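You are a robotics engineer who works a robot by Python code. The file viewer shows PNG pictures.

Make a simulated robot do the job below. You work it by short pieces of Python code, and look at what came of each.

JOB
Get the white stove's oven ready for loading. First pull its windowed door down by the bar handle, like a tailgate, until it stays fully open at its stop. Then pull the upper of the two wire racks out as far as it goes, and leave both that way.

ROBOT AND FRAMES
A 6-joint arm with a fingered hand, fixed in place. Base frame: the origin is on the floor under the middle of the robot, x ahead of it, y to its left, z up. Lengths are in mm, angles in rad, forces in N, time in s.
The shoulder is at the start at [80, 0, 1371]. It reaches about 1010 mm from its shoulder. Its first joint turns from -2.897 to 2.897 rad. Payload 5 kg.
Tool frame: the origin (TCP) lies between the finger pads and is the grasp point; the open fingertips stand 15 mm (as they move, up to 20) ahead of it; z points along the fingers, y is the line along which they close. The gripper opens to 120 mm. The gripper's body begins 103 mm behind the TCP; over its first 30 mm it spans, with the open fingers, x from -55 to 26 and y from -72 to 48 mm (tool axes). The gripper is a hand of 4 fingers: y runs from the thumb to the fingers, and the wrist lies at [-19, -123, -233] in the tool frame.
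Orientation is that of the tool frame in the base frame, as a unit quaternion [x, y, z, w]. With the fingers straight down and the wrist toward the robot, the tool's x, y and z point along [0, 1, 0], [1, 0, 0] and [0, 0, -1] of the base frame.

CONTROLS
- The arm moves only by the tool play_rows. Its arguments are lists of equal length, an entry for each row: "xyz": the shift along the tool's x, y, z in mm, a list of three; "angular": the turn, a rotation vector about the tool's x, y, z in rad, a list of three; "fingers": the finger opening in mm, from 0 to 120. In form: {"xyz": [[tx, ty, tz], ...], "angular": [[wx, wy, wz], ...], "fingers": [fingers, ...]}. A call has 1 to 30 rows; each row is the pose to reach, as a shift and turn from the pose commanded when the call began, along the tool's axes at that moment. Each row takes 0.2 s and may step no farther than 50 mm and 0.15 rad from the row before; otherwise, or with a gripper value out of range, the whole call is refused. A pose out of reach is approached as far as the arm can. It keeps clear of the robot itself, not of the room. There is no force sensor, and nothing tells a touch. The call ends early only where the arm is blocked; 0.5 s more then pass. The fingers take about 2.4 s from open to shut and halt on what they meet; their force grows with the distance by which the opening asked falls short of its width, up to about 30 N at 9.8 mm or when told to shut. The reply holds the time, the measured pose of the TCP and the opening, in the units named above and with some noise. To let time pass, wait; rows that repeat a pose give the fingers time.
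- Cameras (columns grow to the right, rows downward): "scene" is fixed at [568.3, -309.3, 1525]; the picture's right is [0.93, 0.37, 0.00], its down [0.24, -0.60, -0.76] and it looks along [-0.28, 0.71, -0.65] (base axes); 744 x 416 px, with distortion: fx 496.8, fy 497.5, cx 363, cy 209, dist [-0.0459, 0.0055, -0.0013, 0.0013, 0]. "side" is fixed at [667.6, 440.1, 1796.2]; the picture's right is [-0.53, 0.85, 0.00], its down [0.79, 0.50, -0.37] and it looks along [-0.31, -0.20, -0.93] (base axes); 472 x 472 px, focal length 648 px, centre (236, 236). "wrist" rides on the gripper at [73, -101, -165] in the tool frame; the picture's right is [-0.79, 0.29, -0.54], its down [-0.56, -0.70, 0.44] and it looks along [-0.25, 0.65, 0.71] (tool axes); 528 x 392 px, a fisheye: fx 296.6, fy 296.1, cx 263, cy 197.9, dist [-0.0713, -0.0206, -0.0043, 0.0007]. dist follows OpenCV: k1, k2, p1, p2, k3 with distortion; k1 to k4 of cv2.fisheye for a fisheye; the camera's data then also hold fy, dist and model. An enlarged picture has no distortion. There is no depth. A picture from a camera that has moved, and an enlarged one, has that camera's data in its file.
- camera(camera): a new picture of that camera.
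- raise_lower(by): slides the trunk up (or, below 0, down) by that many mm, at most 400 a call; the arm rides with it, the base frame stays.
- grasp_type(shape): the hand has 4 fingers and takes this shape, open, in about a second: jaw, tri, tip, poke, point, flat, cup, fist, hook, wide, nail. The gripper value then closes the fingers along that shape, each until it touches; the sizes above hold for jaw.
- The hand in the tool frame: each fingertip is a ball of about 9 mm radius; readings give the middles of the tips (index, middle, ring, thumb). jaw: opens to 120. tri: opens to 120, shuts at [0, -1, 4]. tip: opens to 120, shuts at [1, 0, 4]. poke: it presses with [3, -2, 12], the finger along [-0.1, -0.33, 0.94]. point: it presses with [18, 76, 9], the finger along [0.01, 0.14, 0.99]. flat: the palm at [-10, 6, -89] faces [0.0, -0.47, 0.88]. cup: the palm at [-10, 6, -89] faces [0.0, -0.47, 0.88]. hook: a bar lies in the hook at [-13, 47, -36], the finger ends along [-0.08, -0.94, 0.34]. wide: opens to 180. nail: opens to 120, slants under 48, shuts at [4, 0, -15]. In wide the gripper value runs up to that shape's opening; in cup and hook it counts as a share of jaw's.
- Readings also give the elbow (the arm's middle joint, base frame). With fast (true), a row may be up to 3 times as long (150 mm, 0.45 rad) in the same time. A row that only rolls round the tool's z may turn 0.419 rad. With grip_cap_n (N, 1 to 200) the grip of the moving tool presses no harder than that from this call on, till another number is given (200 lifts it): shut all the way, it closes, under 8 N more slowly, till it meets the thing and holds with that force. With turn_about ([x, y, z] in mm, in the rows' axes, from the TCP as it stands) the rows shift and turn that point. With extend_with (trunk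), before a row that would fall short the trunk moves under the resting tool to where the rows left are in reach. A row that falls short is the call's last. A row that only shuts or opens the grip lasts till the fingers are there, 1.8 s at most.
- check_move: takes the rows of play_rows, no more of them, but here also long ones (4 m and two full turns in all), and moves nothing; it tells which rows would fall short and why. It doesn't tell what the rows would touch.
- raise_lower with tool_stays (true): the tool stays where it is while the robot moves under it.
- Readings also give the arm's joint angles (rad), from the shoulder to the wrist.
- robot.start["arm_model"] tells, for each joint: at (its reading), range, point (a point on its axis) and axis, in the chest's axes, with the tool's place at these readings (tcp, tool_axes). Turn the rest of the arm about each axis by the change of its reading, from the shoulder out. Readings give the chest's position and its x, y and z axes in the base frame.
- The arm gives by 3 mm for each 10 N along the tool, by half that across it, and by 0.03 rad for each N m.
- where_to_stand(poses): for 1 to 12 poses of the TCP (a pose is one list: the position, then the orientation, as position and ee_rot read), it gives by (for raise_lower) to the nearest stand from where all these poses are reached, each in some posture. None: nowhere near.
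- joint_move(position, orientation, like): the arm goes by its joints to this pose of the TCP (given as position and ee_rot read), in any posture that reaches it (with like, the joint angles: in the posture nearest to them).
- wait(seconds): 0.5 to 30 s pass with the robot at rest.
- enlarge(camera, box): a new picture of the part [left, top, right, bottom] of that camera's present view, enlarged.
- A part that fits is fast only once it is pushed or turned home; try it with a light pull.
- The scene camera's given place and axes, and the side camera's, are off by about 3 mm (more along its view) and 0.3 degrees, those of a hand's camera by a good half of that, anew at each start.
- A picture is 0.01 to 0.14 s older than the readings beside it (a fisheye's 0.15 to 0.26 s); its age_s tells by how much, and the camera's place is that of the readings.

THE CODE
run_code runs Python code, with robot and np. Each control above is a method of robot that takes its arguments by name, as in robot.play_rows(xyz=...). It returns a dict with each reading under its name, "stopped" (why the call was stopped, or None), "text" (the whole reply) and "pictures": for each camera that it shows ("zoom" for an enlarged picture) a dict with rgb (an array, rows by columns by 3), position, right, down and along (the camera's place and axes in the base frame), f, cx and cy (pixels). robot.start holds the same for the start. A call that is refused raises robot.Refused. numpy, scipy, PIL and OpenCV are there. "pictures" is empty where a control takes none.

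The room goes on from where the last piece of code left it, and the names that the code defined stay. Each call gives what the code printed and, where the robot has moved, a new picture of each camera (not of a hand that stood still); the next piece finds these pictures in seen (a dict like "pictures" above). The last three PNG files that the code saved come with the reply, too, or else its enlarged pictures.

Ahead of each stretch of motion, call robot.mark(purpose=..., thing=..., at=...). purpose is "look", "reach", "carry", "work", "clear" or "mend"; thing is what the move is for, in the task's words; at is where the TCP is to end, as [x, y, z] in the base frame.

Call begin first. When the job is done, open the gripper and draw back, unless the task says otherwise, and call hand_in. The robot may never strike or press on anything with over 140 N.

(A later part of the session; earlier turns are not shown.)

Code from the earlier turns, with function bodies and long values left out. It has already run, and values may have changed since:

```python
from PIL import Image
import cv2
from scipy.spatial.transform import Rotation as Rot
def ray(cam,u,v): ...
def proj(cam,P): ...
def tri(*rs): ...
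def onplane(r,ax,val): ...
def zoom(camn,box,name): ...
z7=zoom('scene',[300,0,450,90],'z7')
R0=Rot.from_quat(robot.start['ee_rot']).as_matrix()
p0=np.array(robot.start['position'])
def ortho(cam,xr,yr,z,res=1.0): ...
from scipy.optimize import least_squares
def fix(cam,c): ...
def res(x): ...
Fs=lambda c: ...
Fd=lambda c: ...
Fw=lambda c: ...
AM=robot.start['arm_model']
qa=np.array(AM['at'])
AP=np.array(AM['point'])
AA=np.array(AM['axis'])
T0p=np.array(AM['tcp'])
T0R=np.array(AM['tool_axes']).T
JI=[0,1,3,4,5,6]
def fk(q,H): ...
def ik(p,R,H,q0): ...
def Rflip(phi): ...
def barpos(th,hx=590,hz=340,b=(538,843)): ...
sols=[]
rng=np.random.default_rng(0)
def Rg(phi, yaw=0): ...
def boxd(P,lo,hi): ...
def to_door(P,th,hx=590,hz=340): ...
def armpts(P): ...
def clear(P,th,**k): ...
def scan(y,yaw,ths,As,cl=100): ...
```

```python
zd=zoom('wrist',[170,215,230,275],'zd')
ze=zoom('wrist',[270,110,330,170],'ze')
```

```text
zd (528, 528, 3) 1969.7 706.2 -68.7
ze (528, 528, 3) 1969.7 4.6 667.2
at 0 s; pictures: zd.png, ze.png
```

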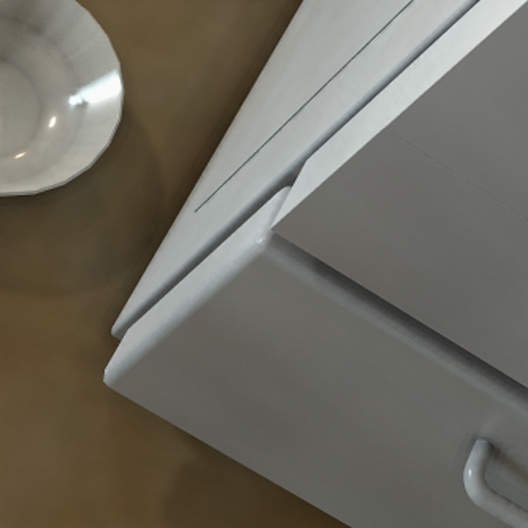

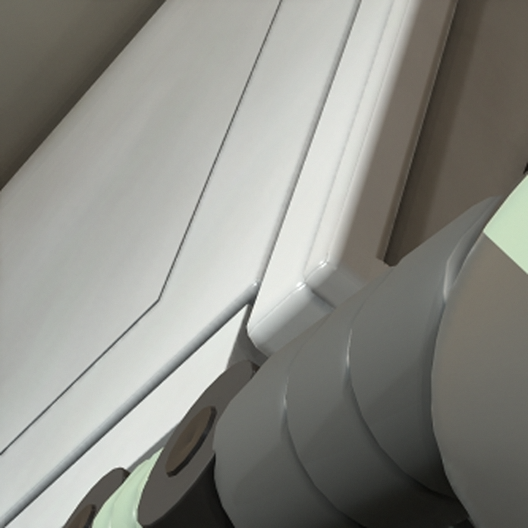

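```python
for y in (596,600):
    print(y,'front bottom',onplane(ray(Fw(zd),273,229),1,y),'rear bottom',onplane(ray(Fw(zd),307,160),1,y),'rear top',onplane(ray(Fw(ze),247,305),1,y),'front upper',onplane(ray(Fw(ze),226,372),1,y))
def pose(r): return np.array(r['position'],float),Rot.from_quat(r['ee_rot']).as_matrix()
def mkrows(p,R,poses,fing):
    xyz=[(R.T@(a-p)).tolist() for a,b in poses]
    ang=[Rot.from_matrix(R.T@b).as_rotvec().tolist() for a,b in poses]
    return dict(xyz=xyz,angular=ang,fingers=[float(f) for f in fing])
def steps(p,R,poses):
    L=[(p,R)]+list(poses)
    return max(np.linalg.norm(L[i+1][0]-L[i][0]) for i in range(len(poses))),max(Rot.from_matrix(L[i+1][1]@L[i][1].T).magnitude() for i in range(len(poses)))
BAR=np.array([538,490,843.])
for H in (1210,1230):
  for phi in (25,30,35):
    for back in (-8,30,70):
        Rr=Rg(phi,12); q,e=ik(BAR-back*Rr[:,2],Rr,H,sols[0]); print(H,phi,back,q,round(e,4))
```

```text
596 front bottom [591.52 596.   306.84] rear bottom [641.34 596.   298.43] rear top [645.61 596.   843.88] front upper [605.84 596.   846.06]
600 front bottom [579.53 600.   329.1 ] rear bottom [628.14 600.   320.89] rear top [632.31 600.   853.08] front upper [593.5  600.   855.21]
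1210 25 -8 [-0.99  0.58  0.    1.6  -0.3  -1.75 -2.44] 0.0
1210 25 30 [-1.03  0.54  0.    1.72 -0.32 -1.84 -2.43] 0.0
1210 25 70 [-1.08  0.52  0.    1.82 -0.35 -1.93 -2.42] 0.0
1210 30 -8 [-0.96  0.61  0.    1.58 -0.22 -1.82 -2.44] 0.0
1210 30 30 [-1.    0.59  0.    1.69 -0.24 -1.91 -2.43] 0.0
1210 30 70 [-1.04  0.57  0.    1.8  -0.27 -2.   -2.42] 0.0
1210 35 -8 [-0.93  0.65  0.    1.54 -0.14 -1.87 -2.43] 0.0
1210 35 30 [-0.97  0.63  0.    1.66 -0.16 -1.97 -2.42] 0.0
1210 35 70 [-1.01  0.61  0.    1.77 -0.18 -2.07 -2.4 ] 0.0
1230 25 -8 [-0.99  0.55  0.    1.58 -0.29 -1.71 -2.43] 0.0
1230 25 30 [-1.03  0.52  0.    1.7  -0.32 -1.8  -2.42] 0.0
1230 25 70 [-1.08  0.49  0.    1.81 -0.35 -1.89 -2.41] 0.0
1230 30 -8 [-0.96  0.59  0.    1.55 -0.22 -1.77 -2.43] 0.0
1230 30 30 [-1.    0.56  0.    1.67 -0.24 -1.86 -2.42] 0.0
1230 30 70 [-1.04  0.54  0.    1.79 -0.26 -1.96 -2.4 ] 0.0
1230 35 -8 [-0.93  0.63  0.    1.52 -0.14 -1.83 -2.42] 0.0
1230 35 30 [-0.97  0.6   0.    1.64 -0.16 -1.92 -2.41] 0.0
1230 35 70 [-1.01  0.58  0.    1.75 -0.18 -2.03 -2.39] 0.0
at 0 s; pictures: none, as the robot has not moved
```

```python
def smooth(n,k=0.25):
    # trapezoid-like progress for n rows
    t=(np.arange(n)+.5)/n; v=np.minimum(1,np.minimum(t,1-t)/k+0.15); return np.cumsum(v)/v.sum()
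H1=1213
Rs=Rg(28,12); ps=BAR-50*Rs[:,2]
qs,e=ik(ps,Rs,H1,sols[0]); print(qs,e)
HB=np.array([[x,y,z] for x in(-60,29) for y in(-80,88) for z in(-155,14)]+[[73,-101,-165]],float)
S=smooth(30,0.15); path=[]
for s in S:
    q=qa+(qs-qa)*s; q[5]+=0.06*np.sin(np.pi*s)
    p,R,P=fk(q,H1); path.append((p,R))
    hb=p+HB@R.T
    if len(path)%3==0: print(p.round(),q,hb[:,0].max().round(),hb[:,2].min().round())
pa,Ra,_=fk(qa,H1); print(steps(pa,Ra,path))
fing=120+(46-120)*np.clip(S*1.3,0,1)
rows=mkrows(pa,Ra,path,fing)
print(robot.check_move(**rows)['text'])
```

```text
[-1.03  0.55  0.    1.76 -0.29 -1.92 -2.42] 2.3832489944358887e-15
[210. 676. 885.] [-1.55  0.91  0.    1.16 -0.69 -1.95  1.06] 308.0 867.0
[241. 651. 876.] [-1.49  0.87  0.    1.23 -0.64 -1.93  0.66] 347.0 846.0
[276. 623. 869.] [-1.43  0.83  0.    1.3  -0.59 -1.91  0.25] 382.0 827.0
[315. 595. 866.] [-1.37  0.79  0.    1.37 -0.55 -1.89 -0.17] 411.0 811.0
[355. 567. 864.] [-1.31  0.74  0.    1.44 -0.5  -1.88 -0.58] 432.0 798.0
[394. 542. 865.] [-1.25  0.7   0.    1.51 -0.45 -1.88 -0.99] 453.0 789.0
[430. 520. 866.] [-1.18  0.66  0.    1.58 -0.4  -1.89 -1.41] 497.0 782.0
[462. 501. 866.] [-1.12  0.62  0.    1.65 -0.36 -1.9  -1.82] 525.0 779.0
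[486. 486. 866.] [-1.06  0.57  0.    1.72 -0.31 -1.92 -2.22] 537.0 778.0
[495. 480. 866.] [-1.03  0.55  0.    1.76 -0.29 -1.92 -2.42] 550.0 779.0
(np.float64(16.25793856528912), 0.12234461623993799)
would fall short: row 28, 29, 30 (row 28: joint 5 at its end (1 is at the shoulder); short by 3.0 mm and 2.077 rad; another posture of the arm reaches the last pose; with extend_with the robot looks for a place from which the rows are in reach)
fingertips at the last pose, as now bent (base frame): [[468.0, 473.0, 968.0], [464.0, 495.0, 969.0], [456.0, 515.0, 973.0], [529.0, 480.0, 1090.0]]
at 0 s; pictures: scene, wrist, side
```

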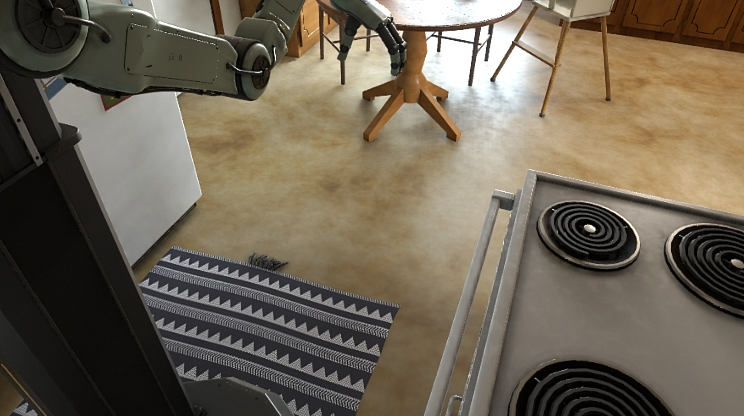

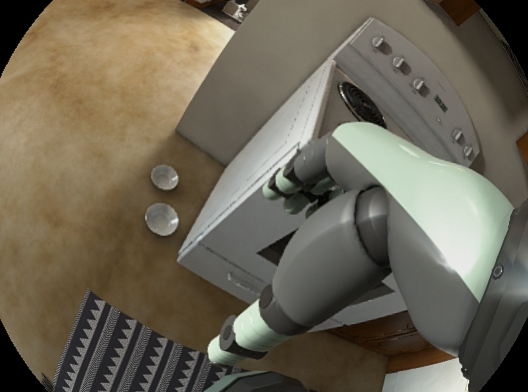

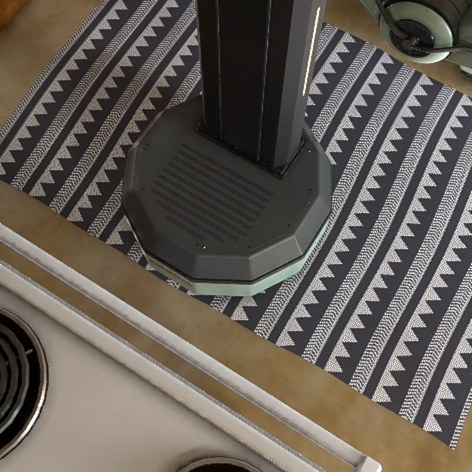

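```python
def mkrows(p,R,poses,fing):
    xyz=[(R.T@(a-p)).tolist() for a,b in poses]; ang=[]; prev=np.zeros(3)
    for a,b in poses:
        v=Rot.from_matrix(R.T@b).as_rotvec(); n=np.linalg.norm(v)
        if n>1e-6:
            v2=v*(n-2*np.pi)/n
            if np.linalg.norm(v2-prev)<np.linalg.norm(v-prev): v=v2
        ang.append(v.tolist()); prev=v
    return dict(xyz=xyz,angular=ang,fingers=[float(f) for f in fing])
rows=mkrows(pa,Ra,path,fing)
print(np.array(rows['angular'])[-6:], np.linalg.norm(np.diff(rows['angular'],axis=0),axis=1).max())
print(robot.check_move(**rows)['text'])
```

```text
[[-0.18 -1.45 -2.44]
 [-0.21 -1.51 -2.54]
 [-0.24 -1.57 -2.63]
 [-0.26 -1.62 -2.7 ]
 [-0.28 -1.65 -2.75]
 [-0.29 -1.67 -2.77]] 0.12345220569910734
every row is in reach
fingertips at the last pose, as now bent (base frame): [[468.0, 473.0, 968.0], [464.0, 495.0, 969.0], [456.0, 515.0, 973.0], [529.0, 480.0, 1090.0]]
at 0 s; pictures: scene, wrist, side
```

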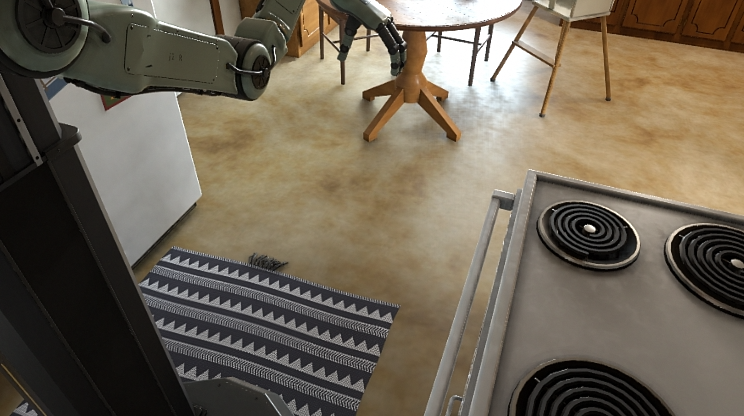

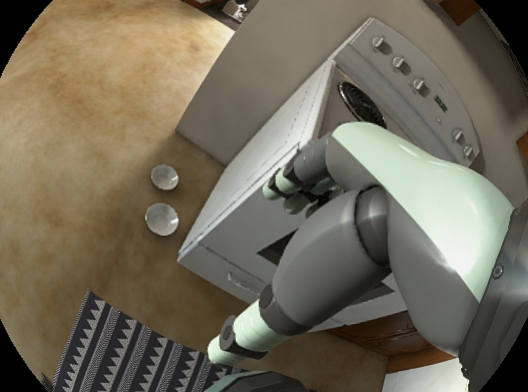

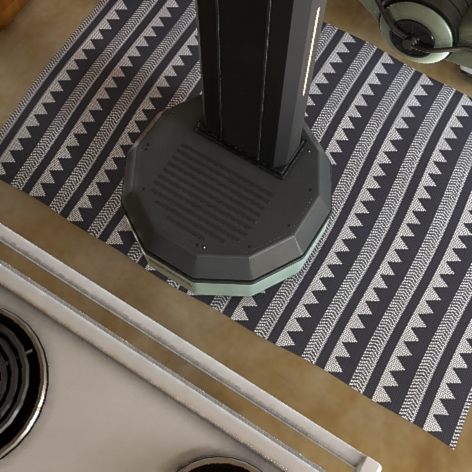

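```python
LOG=[]
def show(r):
    LOG.append(r); print('t',r['time_s'],'pos',r['position'],'rot',r['ee_rot'],'gap',r['finger_gap'],'stopped',r['stopped'],'\n q',r['joint angles'],'chest',r['chest position'],'elbow',r['elbow'],'\n tips',r['fingertips'])
robot.mark(purpose='reach',thing='oven door bar handle',at=ps.round().tolist())
r=robot.raise_lower(by=-160); show(r)
pc,Rc=pose(r)
path2=[(p+(pc-pa)*(1-s),R) for (p,R),s in zip(path,S)]
rows=mkrows(pc,Rc,path2,fing)
r=robot.play_rows(**rows); show(r)
pc,Rc=path2[-1]
pm,Rm=pose(r); print(pm-pc,Rot.from_matrix(Rm@Rc.T).as_rotvec()*1000)
```

```text
t 2.5 pos [196.2, 687.4, 902.0] rot [0.707, 0.708, 0.0, 0.0] gap 119.7 stopped None 
 q [-1.58, 0.937, 0.0, 1.131, -0.71, -1.967, 1.262] chest [-0.5, -0.3, 1215.9] elbow [76.1, 349.9, 1002.2] 
 tips [[8.4, 68.1, 4.3], [-14.1, 68.3, 5.9], [-36.6, 68.9, 0.4], [-0.5, -68.7, 2.2]]
t 9.5 pos [495.4, 480.0, 860.3] rot [0.64, -0.564, 0.299, -0.427] gap 47.2 stopped None 
 q [-1.035, 0.534, 0.0, 1.745, -0.286, -1.894, -2.414] chest [-0.3, -0.1, 1215.8] elbow [202.2, 204.5, 882.3] 
 tips [[6.3, 31.0, 4.4], [-13.8, 32.6, 4.0], [-34.8, 33.5, -0.5], [0.3, -33.4, 2.7]]
[ 0.58  0.4  -5.66] [ 1.98 -2.98  0.69]
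at 10 s; pictures: scene, wrist, side
```

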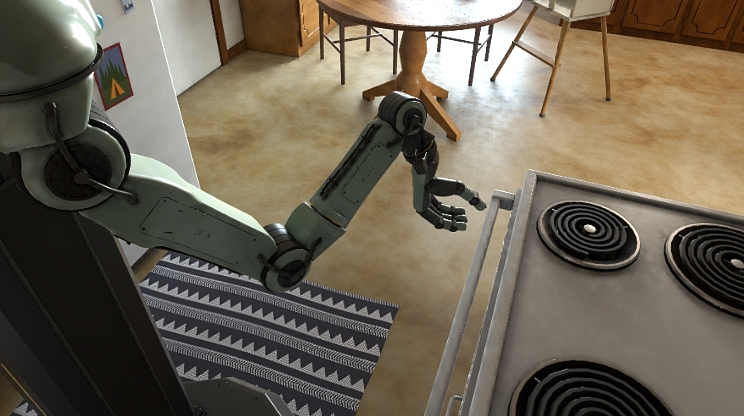

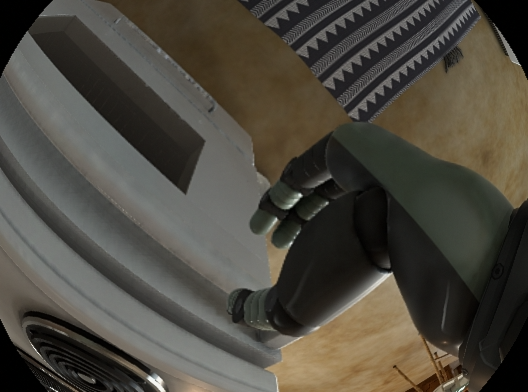

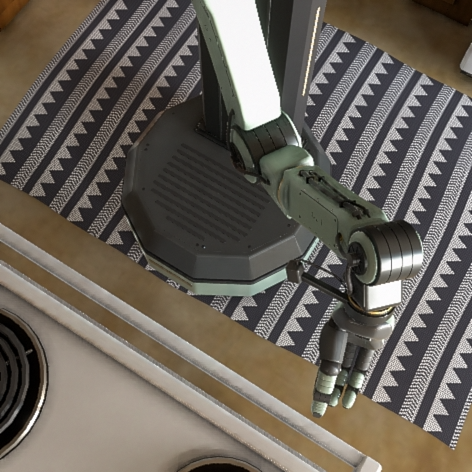

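```python
def grid(z,P,name,col=(255,0,0),r=2):
    im=z['rgb'].copy()
    for u,v in proj(z,P):
        if abs(u)<5000 and abs(v)<5000: cv2.circle(im,(int(round(u)),int(round(v))),r,col,-1)
    Image.fromarray(im).save(name+'.png')
rr=robot.camera(camera='wrist'); print(rr['text'])
w1=rr['pictures']['wrist']
s1=zoom('scene',[410,160,540,250],'s1'); d1=zoom('side',[290,350,400,472],'d1'); w2=zoom('wrist',[140,180,330,390],'w2')
tips1=pm+np.array(r['fingertips'])@Rm.T; print(tips1)
print(proj(Fs(s1),tips1),proj(Fd(d1),tips1),proj(w2,tips1))
```

```text
taken
s1 (417, 744, 3) 2292.5 -146.9 226.5
d1 (472, 472, 3) 2508.6 -185.7 -441.0
w2 (528, 528, 3) 548.2 342.6 35.5
[[485.9  474.81 830.25]
 [481.09 494.38 831.01]
 [472.91 513.97 834.35]
 [513.38 480.22 888.58]]
[[311.84 307.55]
 [311.27 276.67]
 [304.22 240.64]
 [395.45 215.78]] [[141.51 172.89]
 [193.2  190.07]
 [250.75 198.72]
 [136.81 224.93]] [[343.24  82.04]
 [382.73 104.51]
 [427.76 125.12]
 [304.79 235.63]]
at 10 s; pictures: s1.png, d1.png, w2.png
```

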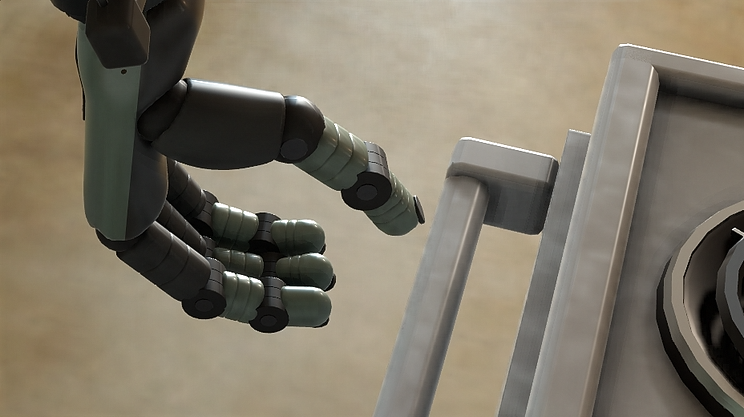

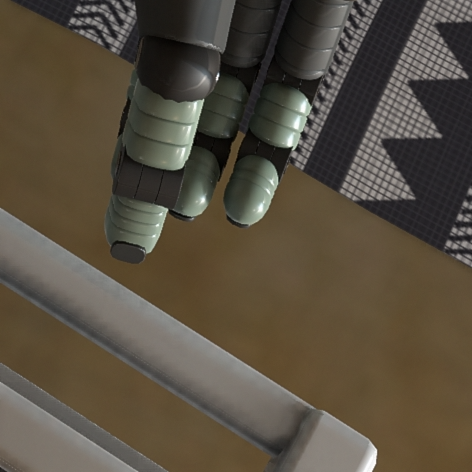

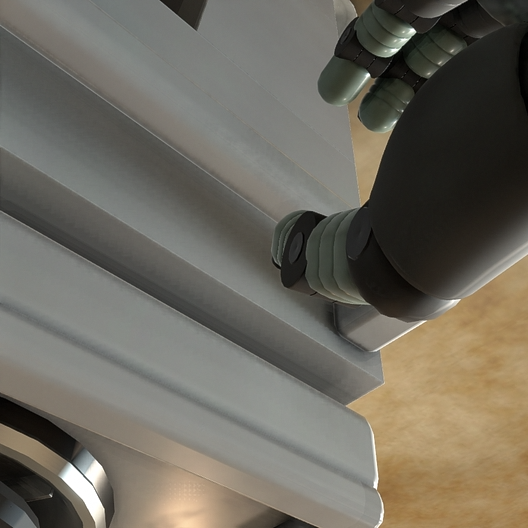

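```python
print('door corner',tri(ray(Fs(s1),568,130),ray(w2,384,382)))
print('bracket corner',tri(ray(Fs(s1),463,138),ray(Fd(d1),371,440)))
def xzline(cam,u,v):
    o,d=ray(cam,u,v); dd=np.array([d[0],d[2]]); dd/=np.linalg.norm(dd)
    return np.array([o[0],o[2]]),dd
def zat(cam,u,v,x): return onplane(ray(cam,u,v),0,x)
for x in(574,576,578): print('door top edge',zat(w2,0,147,x),zat(w2,384,382,x))
# bar: distance of rear silhouette ray from candidate centres
for (u,v) in[(0,26),(140,124),(270,216)]:
    o,dd=xzline(w2,u,v); n=np.array([-dd[1],dd[0]])
    print([ (z,round(float(n@(np.array([538,z])-o)),1)) for z in(835,840,845,850)],dd)
w3=zoom('wrist',[60,130,260,330],'w3')
P=[[538+11.5*np.cos(t),y,843+11.5*np.sin(t)] for t in np.linspace(0,2*np.pi,24) for y in (330,400,460)]
grid(w3,P,'g',r=1)
```

```text
door corner (array([574.13, 601.24, 864.32]), [np.float64(0.4312758637609097), np.float64(0.4312758637606538)])
bracket corner (array([528.4 , 588.52, 856.41]), [np.float64(0.5412505401175867), np.float64(0.541250540117654)])
door top edge [574.   394.6  864.87] [574.   600.76 864.12]
door top edge [576.   394.85 862.93] [576.   603.6  862.18]
door top edge [578.   395.11 860.99] [578.   606.45 860.24]
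[(835, -15.2), (840, -12.1), (845, -9.0), (850, -6.0)] [ 0.61 -0.79]
[(835, -14.7), (840, -11.7), (845, -8.6), (850, -5.5)] [ 0.61 -0.79]
[(835, -14.5), (840, -11.4), (845, -8.4), (850, -5.3)] [ 0.61 -0.79]
w3 (528, 528, 3) 529.4 533.1 169.6
at 10 s; pictures: w3.png, g.png
```

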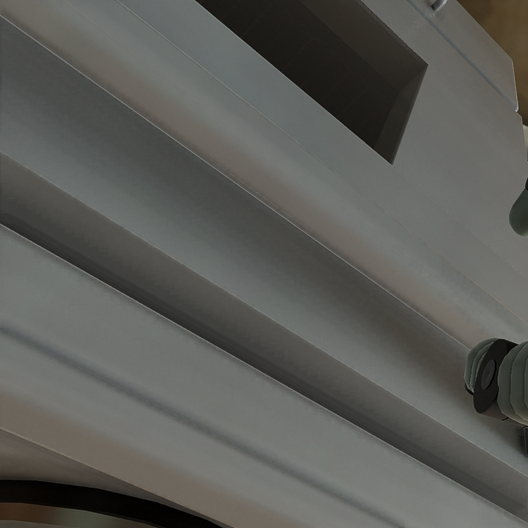

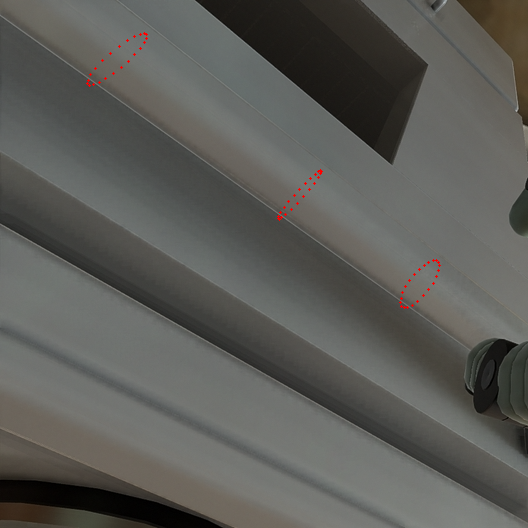

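```python
def intool(cam,u,v,xt,p,R):
    o,d=ray(cam,u,v); o=R.T@(o-p); d=R.T@d; t=(xt-o[0])/d[0]; return o+t*d
for nm,xt,L in(('thumb',9,[(293,149),(367,193)]),('thumbtip',0,[(397,216),(424,215)]),('index',16,[(203,305),(268,320)]),('indextip',6,[(312,307)])):
    print(nm,[intool(Fs(s1),u,v,xt,pm,Rm) for u,v in L])
print('bar in tool',Rm.T@(np.array([537.5,490,841])-pm))
```

```text
thumb [array([  9.  , -47.37, -58.77]), array([  9.  , -44.57, -19.64])]
thumbtip [array([  0.  , -33.49,   3.4 ]), array([  0.  , -40.81,  12.04])]
index [array([ 16.  ,  50.24, -39.96]), array([ 16.  ,  40.7 , -11.79])]
indextip [array([ 6.  , 30.88,  4.35])]
bar in tool [-0.1  -2.57 47.31]
at 10 s; pictures: none, as the robot has not moved
```

```python
pc=np.array([495.8,480.1,860.6])
def play(poses,fing,check=True,**k):
    global pc,Rc
    rows=mkrows(pc,Rc,poses,fing)
    r=robot.play_rows(**rows,**k); show(r)
    pc,Rc=poses[-1]
    pm,Rm=pose(r); print(' err',pm-pc,'tool',Rc.T@(pm-pc),Rot.from_matrix(Rm@Rc.T).as_rotvec()*1000)
    return r
def lerp(p0,R0,p1,R1,S):
    v=Rot.from_matrix(R1@R0.T).as_rotvec()
    return [(p0+(p1-p0)*s,Rot.from_rotvec(v*s).as_matrix()@R0) for s in S]
BAR=np.array([537.5,490,841.])
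Rgr=Rg(30,12); pg=BAR+6*Rgr[:,2]
robot.mark(purpose='reach',thing='oven door bar handle',at=pg.round().tolist())
ps_=lerp(pc,Rc,pg,Rgr,[.12,.32,.55,.76,.92,1.0])
r=play(ps_+[ps_[-1]],[42,38,37,37,37,37,0])
```

```text
t 12.1 pos [544.4, 490.3, 838.2] rot [0.644, -0.574, 0.29, -0.415] gap 19.0 stopped None 
 q [-0.96, 0.597, 0.0, 1.573, -0.222, -1.794, -2.428] chest [1.1, 0.2, 1215.1] elbow [227.2, 214.0, 897.7] 
 tips [[7.5, 16.7, 5.0], [-13.1, 19.9, 4.5], [-35.9, 24.4, -0.1], [0.0, -17.5, 2.6]]
 err [ 1.82 -0.95  0.13] tool [ 1.24 -1.03  1.28] [-0.79 -1.9  -7.11]
at 12 s; pictures: scene, wrist, side
```

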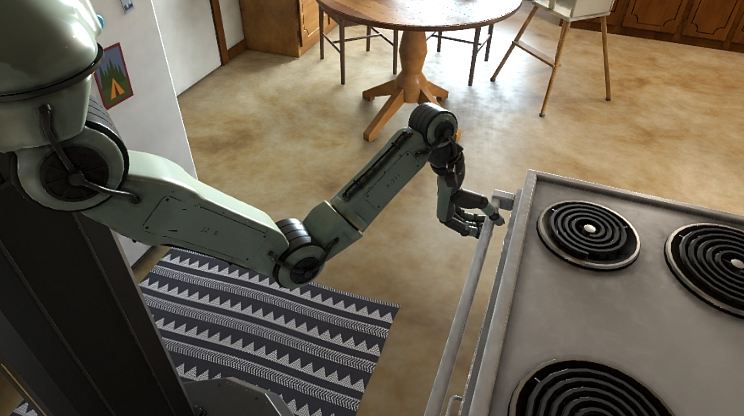

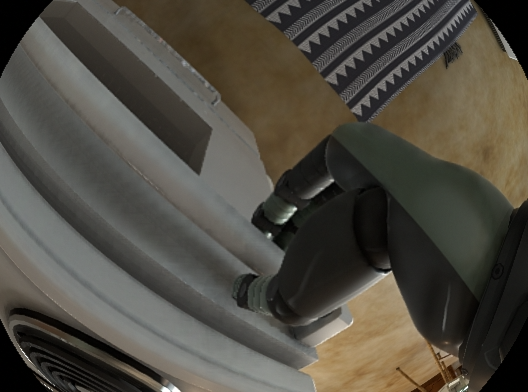

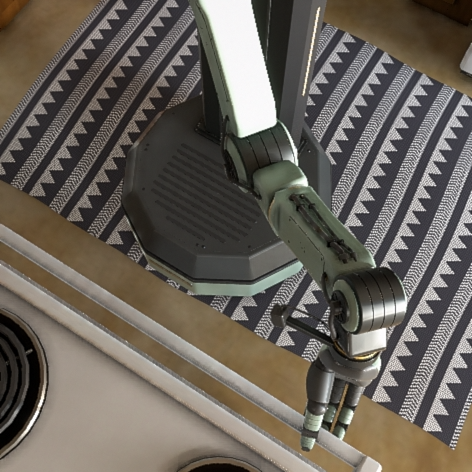

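```python
G0=dict(r=r,w=robot.camera(camera='wrist')['pictures']['wrist'])
G0['wz']=zoom('wrist',[150,60,370,380],'gw'); G0['s']=zoom('scene',[410,160,540,250],'gs'); G0['d']=zoom('side',[270,360,390,472],'gd')
B0=(537.5,841.); HX,HZ=597,342; DEP=6
def doorpose(th,a,y=490,hx=None,hz=None,dep=None):
    b=barpos(th,hx or HX,hz or HZ,B0); R=Rg(a-th,12)
    return np.array([b[0],y,b[1]])+(dep or DEP)*R[:,2],R
ths=20*np.array([.015,.05,.11,.2,.31,.43,.55,.67,.79,.89,.96,1])
ps_=[doorpose(t,30+t*0.4) for t in ths]
robot.mark(purpose='work',thing='oven door, by its bar handle',at=doorpose(90,66)[0].round().tolist())
r=play(ps_,[0]*len(ps_))
```

```text
gw (528, 528, 3) 387.5 269.9 214.3
gs (417, 744, 3) 2292.5 -146.9 226.5
gd (472, 472, 3) 2550.4 -133.7 -456.3
t 15.0 pos [381.8, 490.4, 783.6] rot [0.612, -0.526, 0.359, -0.47] gap 16.9 stopped None 
 q [-1.323, 0.312, 0.0, 1.772, -0.536, -1.719, -2.173] chest [1.4, 1.5, 1215.8] elbow [121.3, 158.2, 838.3] 
 tips [[6.7, 16.3, 4.3], [-13.3, 18.8, 5.1], [-35.1, 25.4, -0.2], [1.2, -14.3, 1.6]]
 err [ 5.8  -0.85 -5.14] tool [2.31 3.1  6.77] [-8.86 -3.14 -8.4 ]
at 15 s; pictures: scene, wrist, side, gw.png, gs.png, gd.png
```

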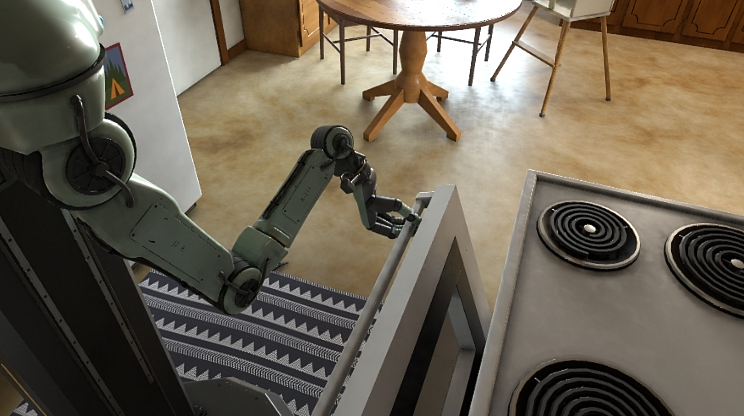

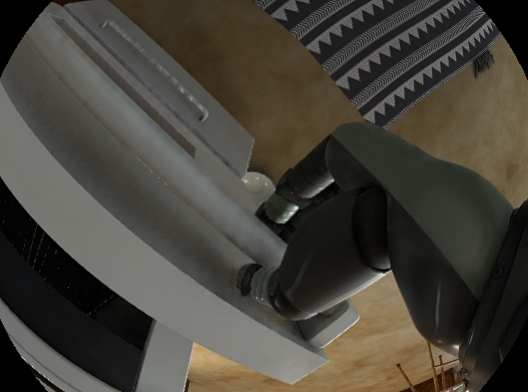

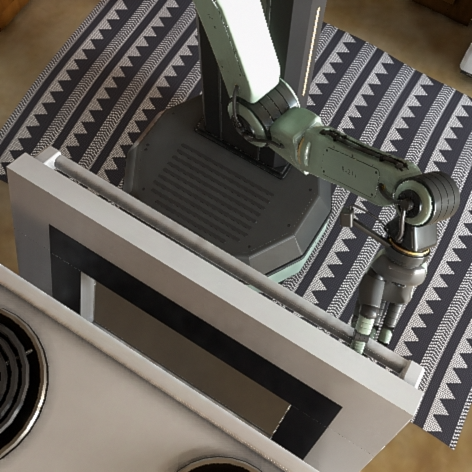

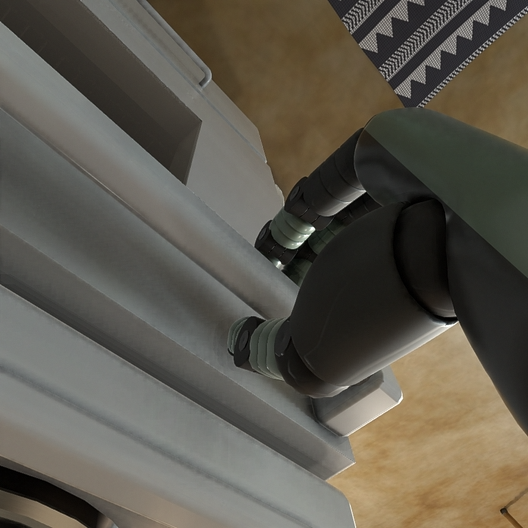

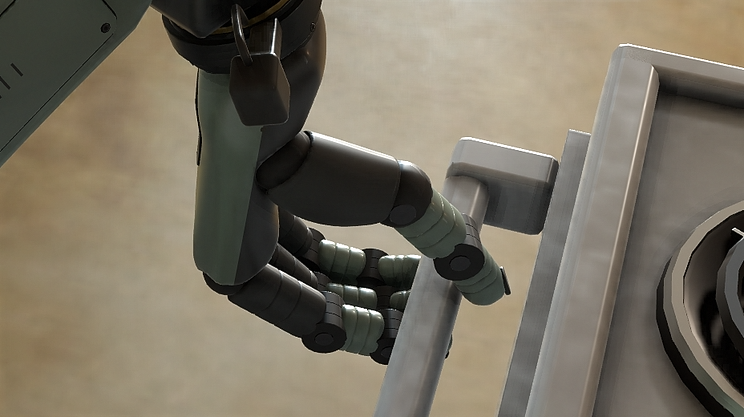

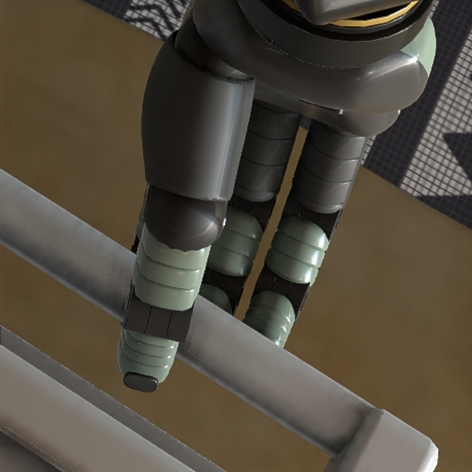

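```python
A1=dict(r=r)
A1['s']=zoom('scene',[370,165,490,245],'as'); A1['d']=zoom('side',[350,330,450,430],'ad'); A1['w']=zoom('wrist',[240,270,380,392],'aw')
```

```text
as (417, 744, 3) 2587.9 22.0 229.0
ad (472, 472, 3) 3060.5 -538.1 -443.7
aw (528, 528, 3) 809.8 82.9 -202.8
at 15 s; pictures: as.png, ad.png, aw.png
```

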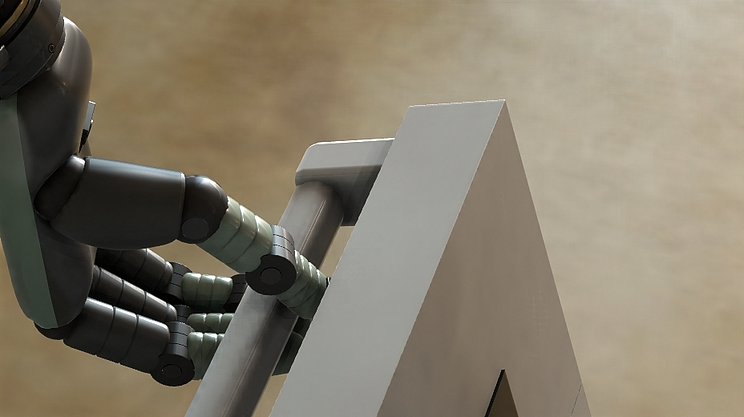

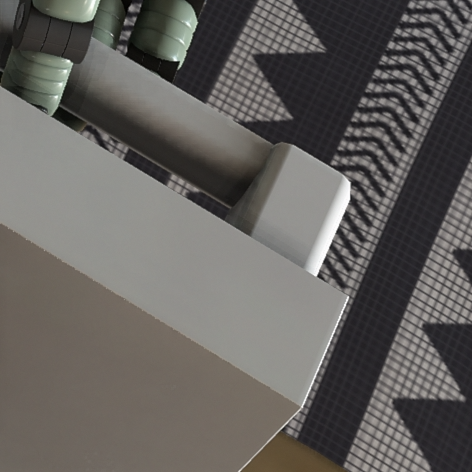

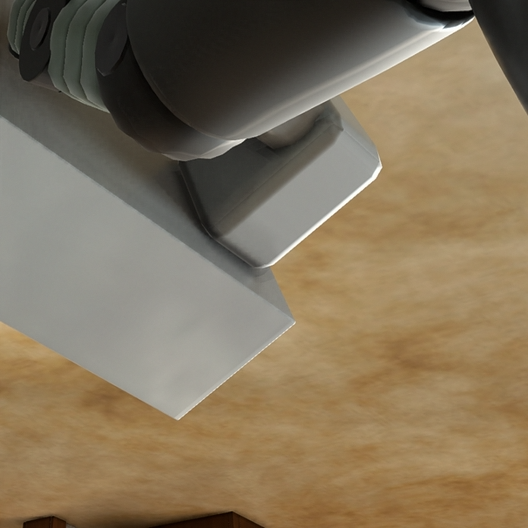

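```python
A1['d2']=zoom('side',[0,130,110,240],'ad2'); A1['w2']=zoom('wrist',[170,100,290,220],'aw2'); A1['w3']=zoom('wrist',[0,180,210,392],'aw3')
```

```text
ad2 (472, 472, 3) 2782.2 1012.7 454.8
aw2 (528, 528, 3) 1200.0 412.4 434.5
aw3 (528, 528, 3) 235.2 504.2 23.4
at 15 s; pictures: ad2.png, aw2.png, aw3.png
```

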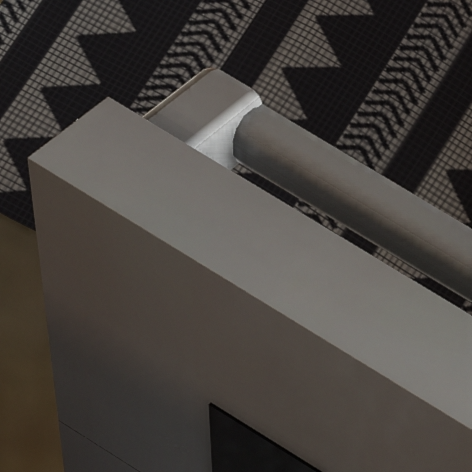

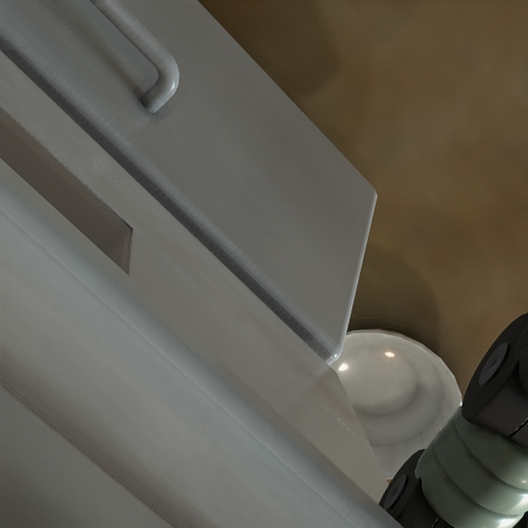

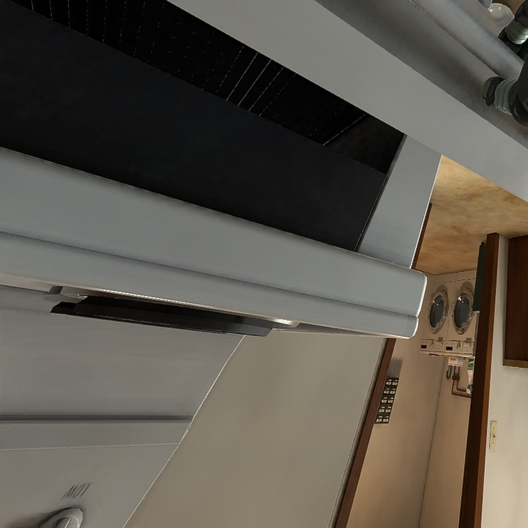

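```python
F0,_=tri(ray(Fs(G0['s']),568,130),ray(G0['wz'],355,463)); print('F0',F0,_)
F1,e=tri(ray(Fs(A1['s']),409,106),ray(Fd(A1['d']),349,296),ray(A1['w'],296,322)); print('F1',F1,e)
R1,e=tri(ray(Fs(A1['s']),506,99),ray(Fd(A1['d']),301,408),ray(A1['w'],178,419)); print('R1',R1,e)
print('thick',np.linalg.norm(R1-F1),'ang',np.degrees(np.arctan2(R1[2]-F1[2],R1[0]-F1[0])))
a=onplane(ray(Fs(A1['s']),506,99),1,601); b=onplane(ray(Fs(A1['s']),590,416),1,601); print(a,b,np.degrees(np.arctan2(b[0]-a[0],a[2]-b[2])))
print('bottom corner now',onplane(ray(A1['w2'],329,366),1,601), tri(ray(A1['w2'],329,366),ray(Fw(zd),273,229)))
print('drawer bottom corner',tri(ray(A1['w2'],376,194),ray(Fw(zd),104,380)))
print('right corner',onplane(ray(Fd(A1['d2']),109,96),2,F1[2]),onplane(ray(Fd(A1['d2']),28,159),2,R1[2]))
def hinge(P0,P1,th):
    t=np.radians(th); M=np.array([[np.cos(t),-np.sin(t)],[np.sin(t),np.cos(t)]])
    return np.linalg.solve(np.eye(2)-M,P1[[0,2]]-M@P0[[0,2]])
for th in(18.5,19,19.5,20): print(th,hinge(F0,F1,th))
```

```text
F0 [574.02 596.67 868.59] [np.float64(0.344165669297581), np.float64(0.344165669297327)]
F1 [398.77 603.52 820.63] [np.float64(0.2147817215791832), np.float64(0.849597203915325), np.float64(1.016514989033411)]
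R1 [440.71 603.97 835.78] [np.float64(0.25215778508491343), np.float64(1.3011390165709225), np.float64(1.240788843237511)]
thick 44.59201862924974 ang 19.865487329998224
[441.26 601.   838.31] [503.14 601.   667.3 ] 19.892704013834994
bottom corner now [584.15 601.   327.31] (array([581.26, 599.96, 329.32]), [np.float64(1.631700199956546), np.float64(1.6317001999566922)])
drawer bottom corner (array([575.29, 601.59,  80.61]), [np.float64(3.319891461224068), np.float64(3.3198914612241794)])
right corner [ 402.06 -151.11  820.63] [ 444.66 -150.73  835.78]
18.5 [633.65 306.58]
19 [629.71 320.99]
19.5 [625.96 334.67]
20 [622.41 347.67]
at 15 s; pictures: none, as the robot has not moved
```

```python
def rot_door(P,th,hx,hz):
    t=np.radians(th); dx,dz=P[0]-hx,P[2]-hz
    return np.array([hx+dx*np.cos(t)-dz*np.sin(t),P[1],hz+dx*np.sin(t)+dz*np.cos(t)])
# (state, point, ray, sigma)
OBS=[(0,'F',ray(Fs(s1),568,130),.7),(0,'F',ray(w2,384,382),1),(0,'F',ray(G0['wz'],355,463),1),
 (0,'B',ray(Fw(zd),273,229),1.5),(0,'R',ray(Fw(ze),247,305),2),
 (0,'K',ray(Fs(s1),463,138),1),(0,'K',ray(Fd(d1),371,440),1),
 (1,'K',ray(Fs(A1['s']),316,143),1),(1,'K',ray(Fd(A1['d']),344,177),1),
 (1,'F',ray(Fs(A1['s']),409,106),.7),(1,'F',ray(Fd(A1['d']),349,296),.7),(1,'F',ray(A1['w'],296,322),1),
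 (1,'R',ray(Fs(A1['s']),506,99),.7),(1,'R',ray(Fd(A1['d']),301,408),.7),(1,'R',ray(A1['w'],178,419),1),
 (1,'B',ray(A1['w2'],329,366),2),(1,'E',ray(Fs(A1['s']),590,416),.7)]
def fit(ths):
    def f(x):
        hx,hz,xf,xr,yl,zt,zb,kx,ky,kz=x[:10]; th=np.r_[0,x[10:]]; r=[]
        PT={'F':[xf,yl,zt],'R':[xr,yl,zt],'B':[xf,yl,zb],'K':[kx,ky,kz]}
        for s,n,(o,d),sg in OBS:
            if n=='E':
                a=rot_door([xr,yl,zt],th[s],hx,hz); b=rot_door([xr,yl,zb],th[s],hx,hz); nn=np.cross(b-a,d); r.append(nn@(a-o)/np.linalg.norm(nn)/sg)
            else: r+=list(np.cross(rot_door(PT[n],th[s],hx,hz)-o,d)/sg)
        return np.array(r)
    s=least_squares(f,np.r_[610,345,574,619,602,864,335,528,588,856,ths])
    sd_=np.sqrt(np.diag(np.linalg.inv(s.jac.T@s.jac)))
    print(s.cost,s.x,sd_,sep='\n'); return s.x
X=fit([20])
pm,Rm=pose(r); b=barpos(X[10],X[0],X[1],B0); print(b, Rm.T@(np.array([b[0],490,b[1]])-pm))
print(barpos(90,X[0],X[1],B0))
```

```text
15.900489214206768
[606.73 353.78 574.49 618.3  602.8  864.08 338.08 529.31 588.87 856.16  20.29]
[2.01 4.38 0.49 0.72 0.42 0.59 2.83 0.65 0.78 1.11 0.17]
[372.84 786.76] [-1.48 -0.27 -9.39]
[119.51 284.56]
at 15 s; pictures: none, as the robot has not moved
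```

```python
HX,HZ=607,353; DEP=7
def clear(P,th):
    A=armpts(P); D=to_door(A,th,HX,HZ)
    return min(boxd(D,[574,-151,338],[619,603,864]).min(),boxd(D,[526,-140,826],[576,590,857]).min(),boxd(A,[586,-160,0],[1250,605,914]).min())
def scan(ths,As,cl=100):
  for th in ths:
    out=[]
    for a in As:
        ok=[]; qq=[-0.9-th*.013,0.7,0,1.2,-0.3-th*.008,-1.9,-2.3+th*.013]
        for H in range(725,1400,15):
            q2,e=ik(*doorpose(th,a),H,qq)
            if e<1e-4 and abs(q2[5])<1.96 and q2[3]>0.3 and clear(fk(q2,H)[2],th)>cl: ok.append(H)
            if e>1e-3 and ok: break
        out.append((a,(min(ok),max(ok)) if ok else None))
    print(th,out)
scan([56,60,64,68,72,76,80,85,90],[46,54,62,67])
```

```text
56 [(46, (845, 1220)), (54, (905, 1250)), (62, (950, 1280)), (67, (980, 1310))]
60 [(46, (800, 1160)), (54, (875, 1205)), (62, (920, 1235)), (67, (935, 1250))]
64 [(46, (875, 1100)), (54, (875, 1145)), (62, (920, 1175)), (67, (935, 1205))]
68 [(46, (875, 1055)), (54, (890, 1085)), (62, (890, 1130)), (67, (920, 1145))]
72 [(46, (860, 995)), (54, (875, 1040)), (62, (890, 1070)), (67, (905, 1100))]
76 [(46, (845, 935)), (54, (860, 980)), (62, (875, 1010)), (67, (890, 1040))]
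80 [(46, (815, 890)), (54, (830, 920)), (62, (845, 965)), (67, (860, 980))]
85 [(46, (785, 830)), (54, (800, 860)), (62, (815, 890)), (67, (830, 920))]
90 [(46, (740, 770)), (54, (755, 800)), (62, (770, 830)), (67, (785, 860))]
at 15 s; pictures: none, as the robot has not moved
```

```python
S=smooth(20,0.22)
off=pc-doorpose(20,38)[0]; print(off)
ps_=[]
for s in S:
    p,R=doorpose(20+39*s,38+17*s); ps_.append((p+off*max(0,1-s*4),R))
print(steps(pc,Rc,ps_))
ck=robot.check_move(**mkrows(pc,Rc,ps_,[0]*20))['text']; print(ck)
if ck.startswith('every'): r=play(ps_,[0]*20)
```

```text
[-5.3  -0.21  3.06]
(np.float64(19.805874217193992), 0.022806138174008027)
every row is in reach
fingertips at the last pose, as now bent (base frame): [[166.0, 485.0, 529.0], [162.0, 506.0, 526.0], [153.0, 526.0, 520.0], [160.0, 490.0, 559.0]]
t 19.7 pos [165.4, 491.0, 544.0] rot [-0.532, 0.426, -0.466, 0.564] gap 15.5 stopped None 
 q [-1.895, 0.518, 0.0, 0.426, -1.025, -1.339, -0.988] chest [1.3, -0.4, 1216.3] elbow [5.2, 223.3, 877.7] 
 tips [[8.3, 15.0, 3.8], [-13.8, 14.0, 2.8], [-36.4, 23.4, -0.4], [0.1, -4.1, -0.9]]
 err [ 5.66 -0.46 -1.24] tool [1.6  1.64 5.35] [-0.26 -2.65 -4.93]
at 20 s; pictures: scene, wrist, side
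```

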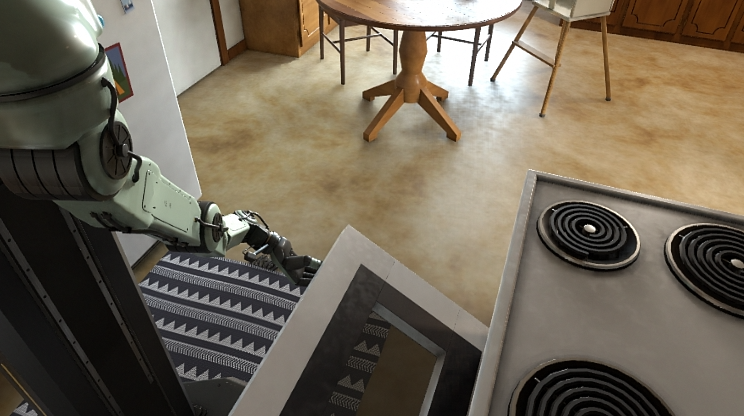

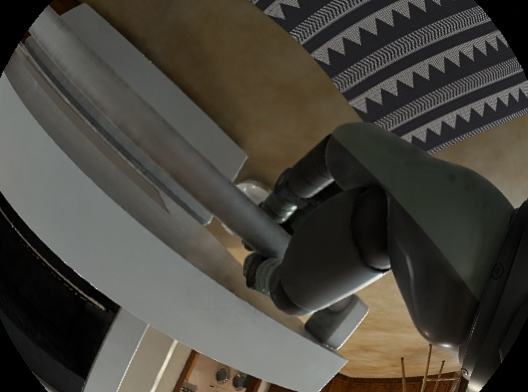

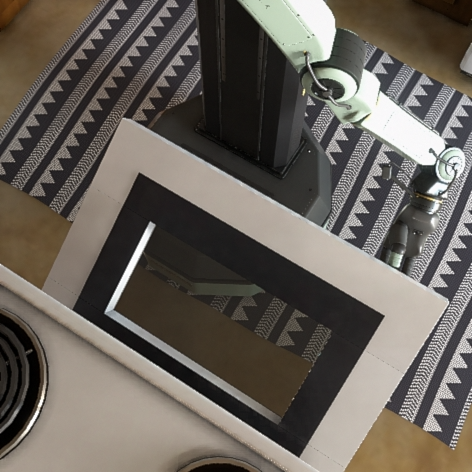

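```python
A2=dict(r=r)
A2['s']=zoom('scene',[270,205,390,295],'as'); A2['d']=zoom('side',[370,230,470,330],'ad'); A2['w']=zoom('wrist',[200,180,390,392],'aw')
```

```text
as (417, 744, 3) 2294.6 525.3 18.4
ad (472, 472, 3) 3060.5 -632.5 28.3
aw (528, 528, 3) 534.5 175.1 34.9
at 20 s; pictures: as.png, ad.png, aw.png
```

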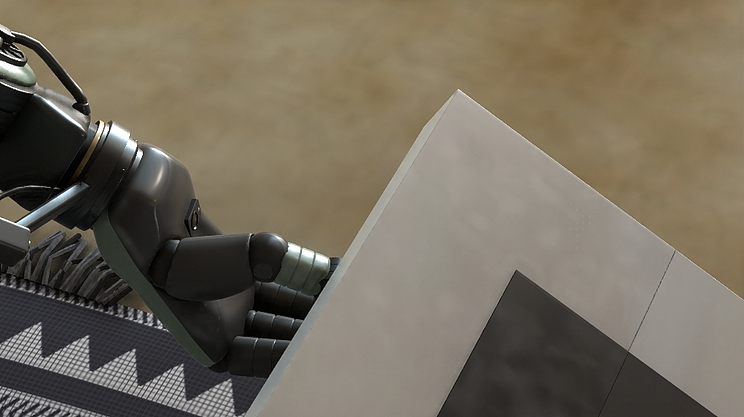

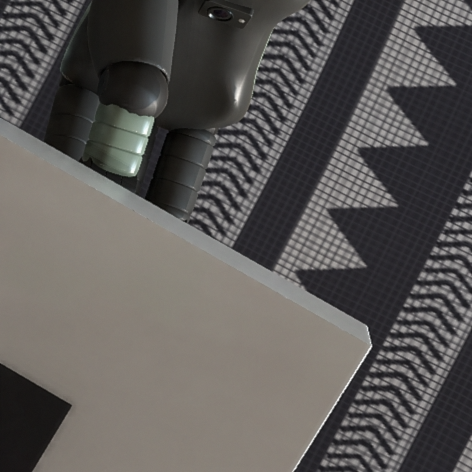

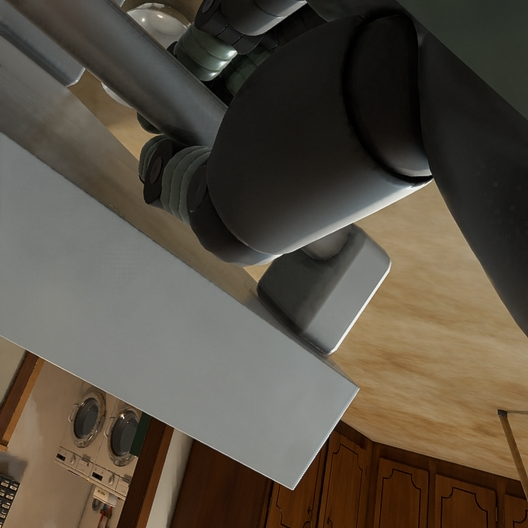

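```python
OBS+=[(2,'F',ray(Fs(A2['s']),424,127),1),(2,'F',ray(Fd(A2['d']),367,326),.7),(2,'F',ray(A2['w'],359,389),1),
 (2,'R',ray(Fs(A2['s']),458,89),.7),(2,'R',ray(Fd(A2['d']),372,346),.7),(2,'R',ray(A2['w'],292,489),1),(2,'E',ray(Fs(A2['s']),743,298),.7)]
X=fit([20,59])
pm,Rm=pose(r); b=barpos(X[11],X[0],X[1],B0); print(b, Rm.T@(np.array([b[0],490,b[1]])-pm))
print(barpos(90,X[0],X[1],B0))
print(tri(*[o[2] for o in OBS if o[:2]==(2,'F')]),tri(*[o[2] for o in OBS if o[:2]==(2,'R')]))
```

```text
25.523566387121324
[605.24 353.59 574.53 618.65 602.94 863.71 337.89 529.38 588.97 855.76  20.31  59.78]
[1.29 1.85 0.47 0.64 0.3  0.49 2.82 0.64 0.78 1.02 0.09 0.25]
[149.97 540.37] [ -2.2    2.51 -15.53]
[117.83 285.84]
(array([148.38, 603.29, 583.53]), [np.float64(1.27214137214286), np.float64(1.4411947874999176), np.float64(1.1512964251379436)]) (array([171.02, 603.64, 621.18]), [np.float64(1.4122899036450884), np.float64(1.5418780938138301), np.float64(1.043576157255382)])
at 20 s; pictures: none, as the robot has not moved
```

```python
HX,HZ=605.3,353.6; DEP=11
for H in (850,865,885):
    print('H',H); q=np.array(r['joint angles']); q[3]=1.6
    for th,a in[(59.5,55.5),(62,54),(65,53),(68,52),(72,53),(76,55),(80,58),(84,62),(87,65),(90,68),(91,69)]:
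        q,e=ik(*doorpose(th,a),H,q); P=fk(q,H)[2]
        print(th,a,q[JI],round(e,3),round(clear(P,th)),P[3].round())
```

```text
H 850
59.5 55.5 [-1.9   0.39  1.8  -1.14 -1.99 -2.08] 0.0 102 [ 18. 180. 484.]
62 54 [-1.93  0.36  1.73 -1.18 -1.95 -2.  ] 0.0 99 [ 17. 168. 479.]
65 53 [-1.95  0.34  1.63 -1.22 -1.91 -1.92] 0.0 95 [ 16. 159. 475.]
68 52 [-1.98  0.33  1.53 -1.26 -1.88 -1.82] 0.0 95 [ 14. 153. 473.]
72 53 [-1.99  0.32  1.39 -1.28 -1.85 -1.71] 0.0 95 [ 12. 151. 472.]
76 55 [-2.    0.33  1.25 -1.28 -1.82 -1.59] 0.0 98 [  9. 154. 474.]
80 58 [-2.01  0.36  1.11 -1.27 -1.8  -1.47] 0.0 103 [  4. 161. 478.]
84 62 [-2.01  0.39  0.95 -1.24 -1.76 -1.35] 0.0 118 [ -1. 172. 484.]
87 65 [-2.01  0.42  0.81 -1.23 -1.72 -1.25] 0.0 141 [ -6. 184. 491.]
90 68 [-2.    0.48  0.63 -1.21 -1.67 -1.14] 0.0 165 [-13. 202. 503.]
91 69 [-2.    0.51  0.54 -1.21 -1.65 -1.09] 0.0 172 [-17. 212. 510.]
H 865
59.5 55.5 [-1.9   0.37  1.78 -1.12 -1.97 -2.04] 0.0 102 [ 20. 174. 496.]
62 54 [-1.93  0.35  1.7  -1.17 -1.93 -1.96] 0.0 99 [ 19. 164. 491.]
65 53 [-1.95  0.33  1.6  -1.21 -1.89 -1.88] 0.0 97 [ 17. 155. 488.]
68 52 [-1.98  0.32  1.49 -1.25 -1.86 -1.78] 0.0 95 [ 15. 151. 487.]
72 53 [-1.99  0.32  1.35 -1.27 -1.84 -1.66] 0.0 98 [ 12. 151. 487.]
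76 55 [-2.    0.34  1.2  -1.27 -1.81 -1.54] 0.0 102 [  8. 156. 490.]
80 58 [-2.01  0.37  1.04 -1.26 -1.78 -1.42] 0.0 110 [  2. 165. 495.]
84 62 [-2.01  0.41  0.87 -1.23 -1.74 -1.3 ] 0.0 132 [ -4. 178. 503.]
87 65 [-2.01  0.46  0.71 -1.22 -1.7  -1.19] 0.0 157 [-11. 194. 513.]
90 68 [-2.    0.55  0.45 -1.21 -1.63 -1.03] 0.0 181 [-23. 223. 534.]
91 69 [-2.    0.65  0.21 -1.2  -1.58 -0.9 ] 0.002 194 [-35. 252. 560.]
H 885
59.5 55.5 [-1.9   0.35  1.75 -1.11 -1.95 -1.99] 0.0 103 [ 23. 167. 512.]
62 54 [-1.93  0.33  1.66 -1.15 -1.91 -1.91] 0.0 100 [ 21. 158. 509.]
65 53 [-1.95  0.32  1.56 -1.19 -1.87 -1.82] 0.0 98 [ 19. 152. 506.]
68 52 [-1.98  0.31  1.44 -1.23 -1.85 -1.73] 0.0 100 [ 16. 149. 506.]
72 53 [-1.99  0.32  1.29 -1.25 -1.82 -1.61] 0.0 102 [ 12. 152. 508.]
76 55 [-2.    0.35  1.13 -1.25 -1.79 -1.48] 0.0 109 [  6. 159. 512.]
80 58 [-2.01  0.39  0.95 -1.24 -1.76 -1.35] 0.0 123 [ -1. 172. 519.]
84 62 [-2.01  0.45  0.74 -1.22 -1.71 -1.21] 0.0 154 [-10. 190. 531.]
87 65 [-2.01  0.53  0.51 -1.21 -1.65 -1.07] 0.0 178 [-21. 215. 549.]
90 68 [-2.    0.64  0.21 -1.2  -1.56 -0.89] 0.029 196 [-35. 249. 578.]
91 69 [-2.    0.63  0.21 -1.2  -1.54 -0.89] 0.047 196 [-34. 247. 576.]
at 20 s; pictures: none, as the robot has not moved
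```

```python
r=robot.raise_lower(by=-358,tool_stays=True); show(r); print(r['text'][:300])
pm,Rm=pose(r); print(pm-pc,Rot.from_matrix(Rm@Rc.T).as_rotvec()*1000)
```

```text
t 25.4 pos [164.1, 491.5, 542.3] rot [-0.533, 0.423, -0.469, 0.563] gap 15.1 stopped None 
 q [-1.897, 0.372, 0.0, 1.784, -1.136, -1.976, -2.053] chest [0.5, 0.2, 857.7] elbow [22.3, 172.7, 486.9] 
 tips [[8.0, 16.1, 4.0], [-13.8, 14.0, 2.8], [-36.0, 24.3, 1.1], [1.0, -3.8, -1.2]]
time_s: 25.4
position: [164.1, 491.5, 542.3]
ee_rot: [-0.533, 0.423, -0.469, 0.563]
finger_gap: 15.1
shape: jaw
fingertips: [[8.0, 16.1, 4.0], [-13.8, 14.0, 2.8], [-36.0, 24.3, 1.1], [1.0, -3.8, -1.2]]
joint angles: [-1.897, 0.372, 0.0, 1.784, -1.136, -1.976, -2.053]
elbow: [22.3, 172.7, 486.9]
trun
[ 4.36  0.04 -2.94] [-7.79 -7.46 -5.2 ]
at 25 s; pictures: scene, wrist, side
```

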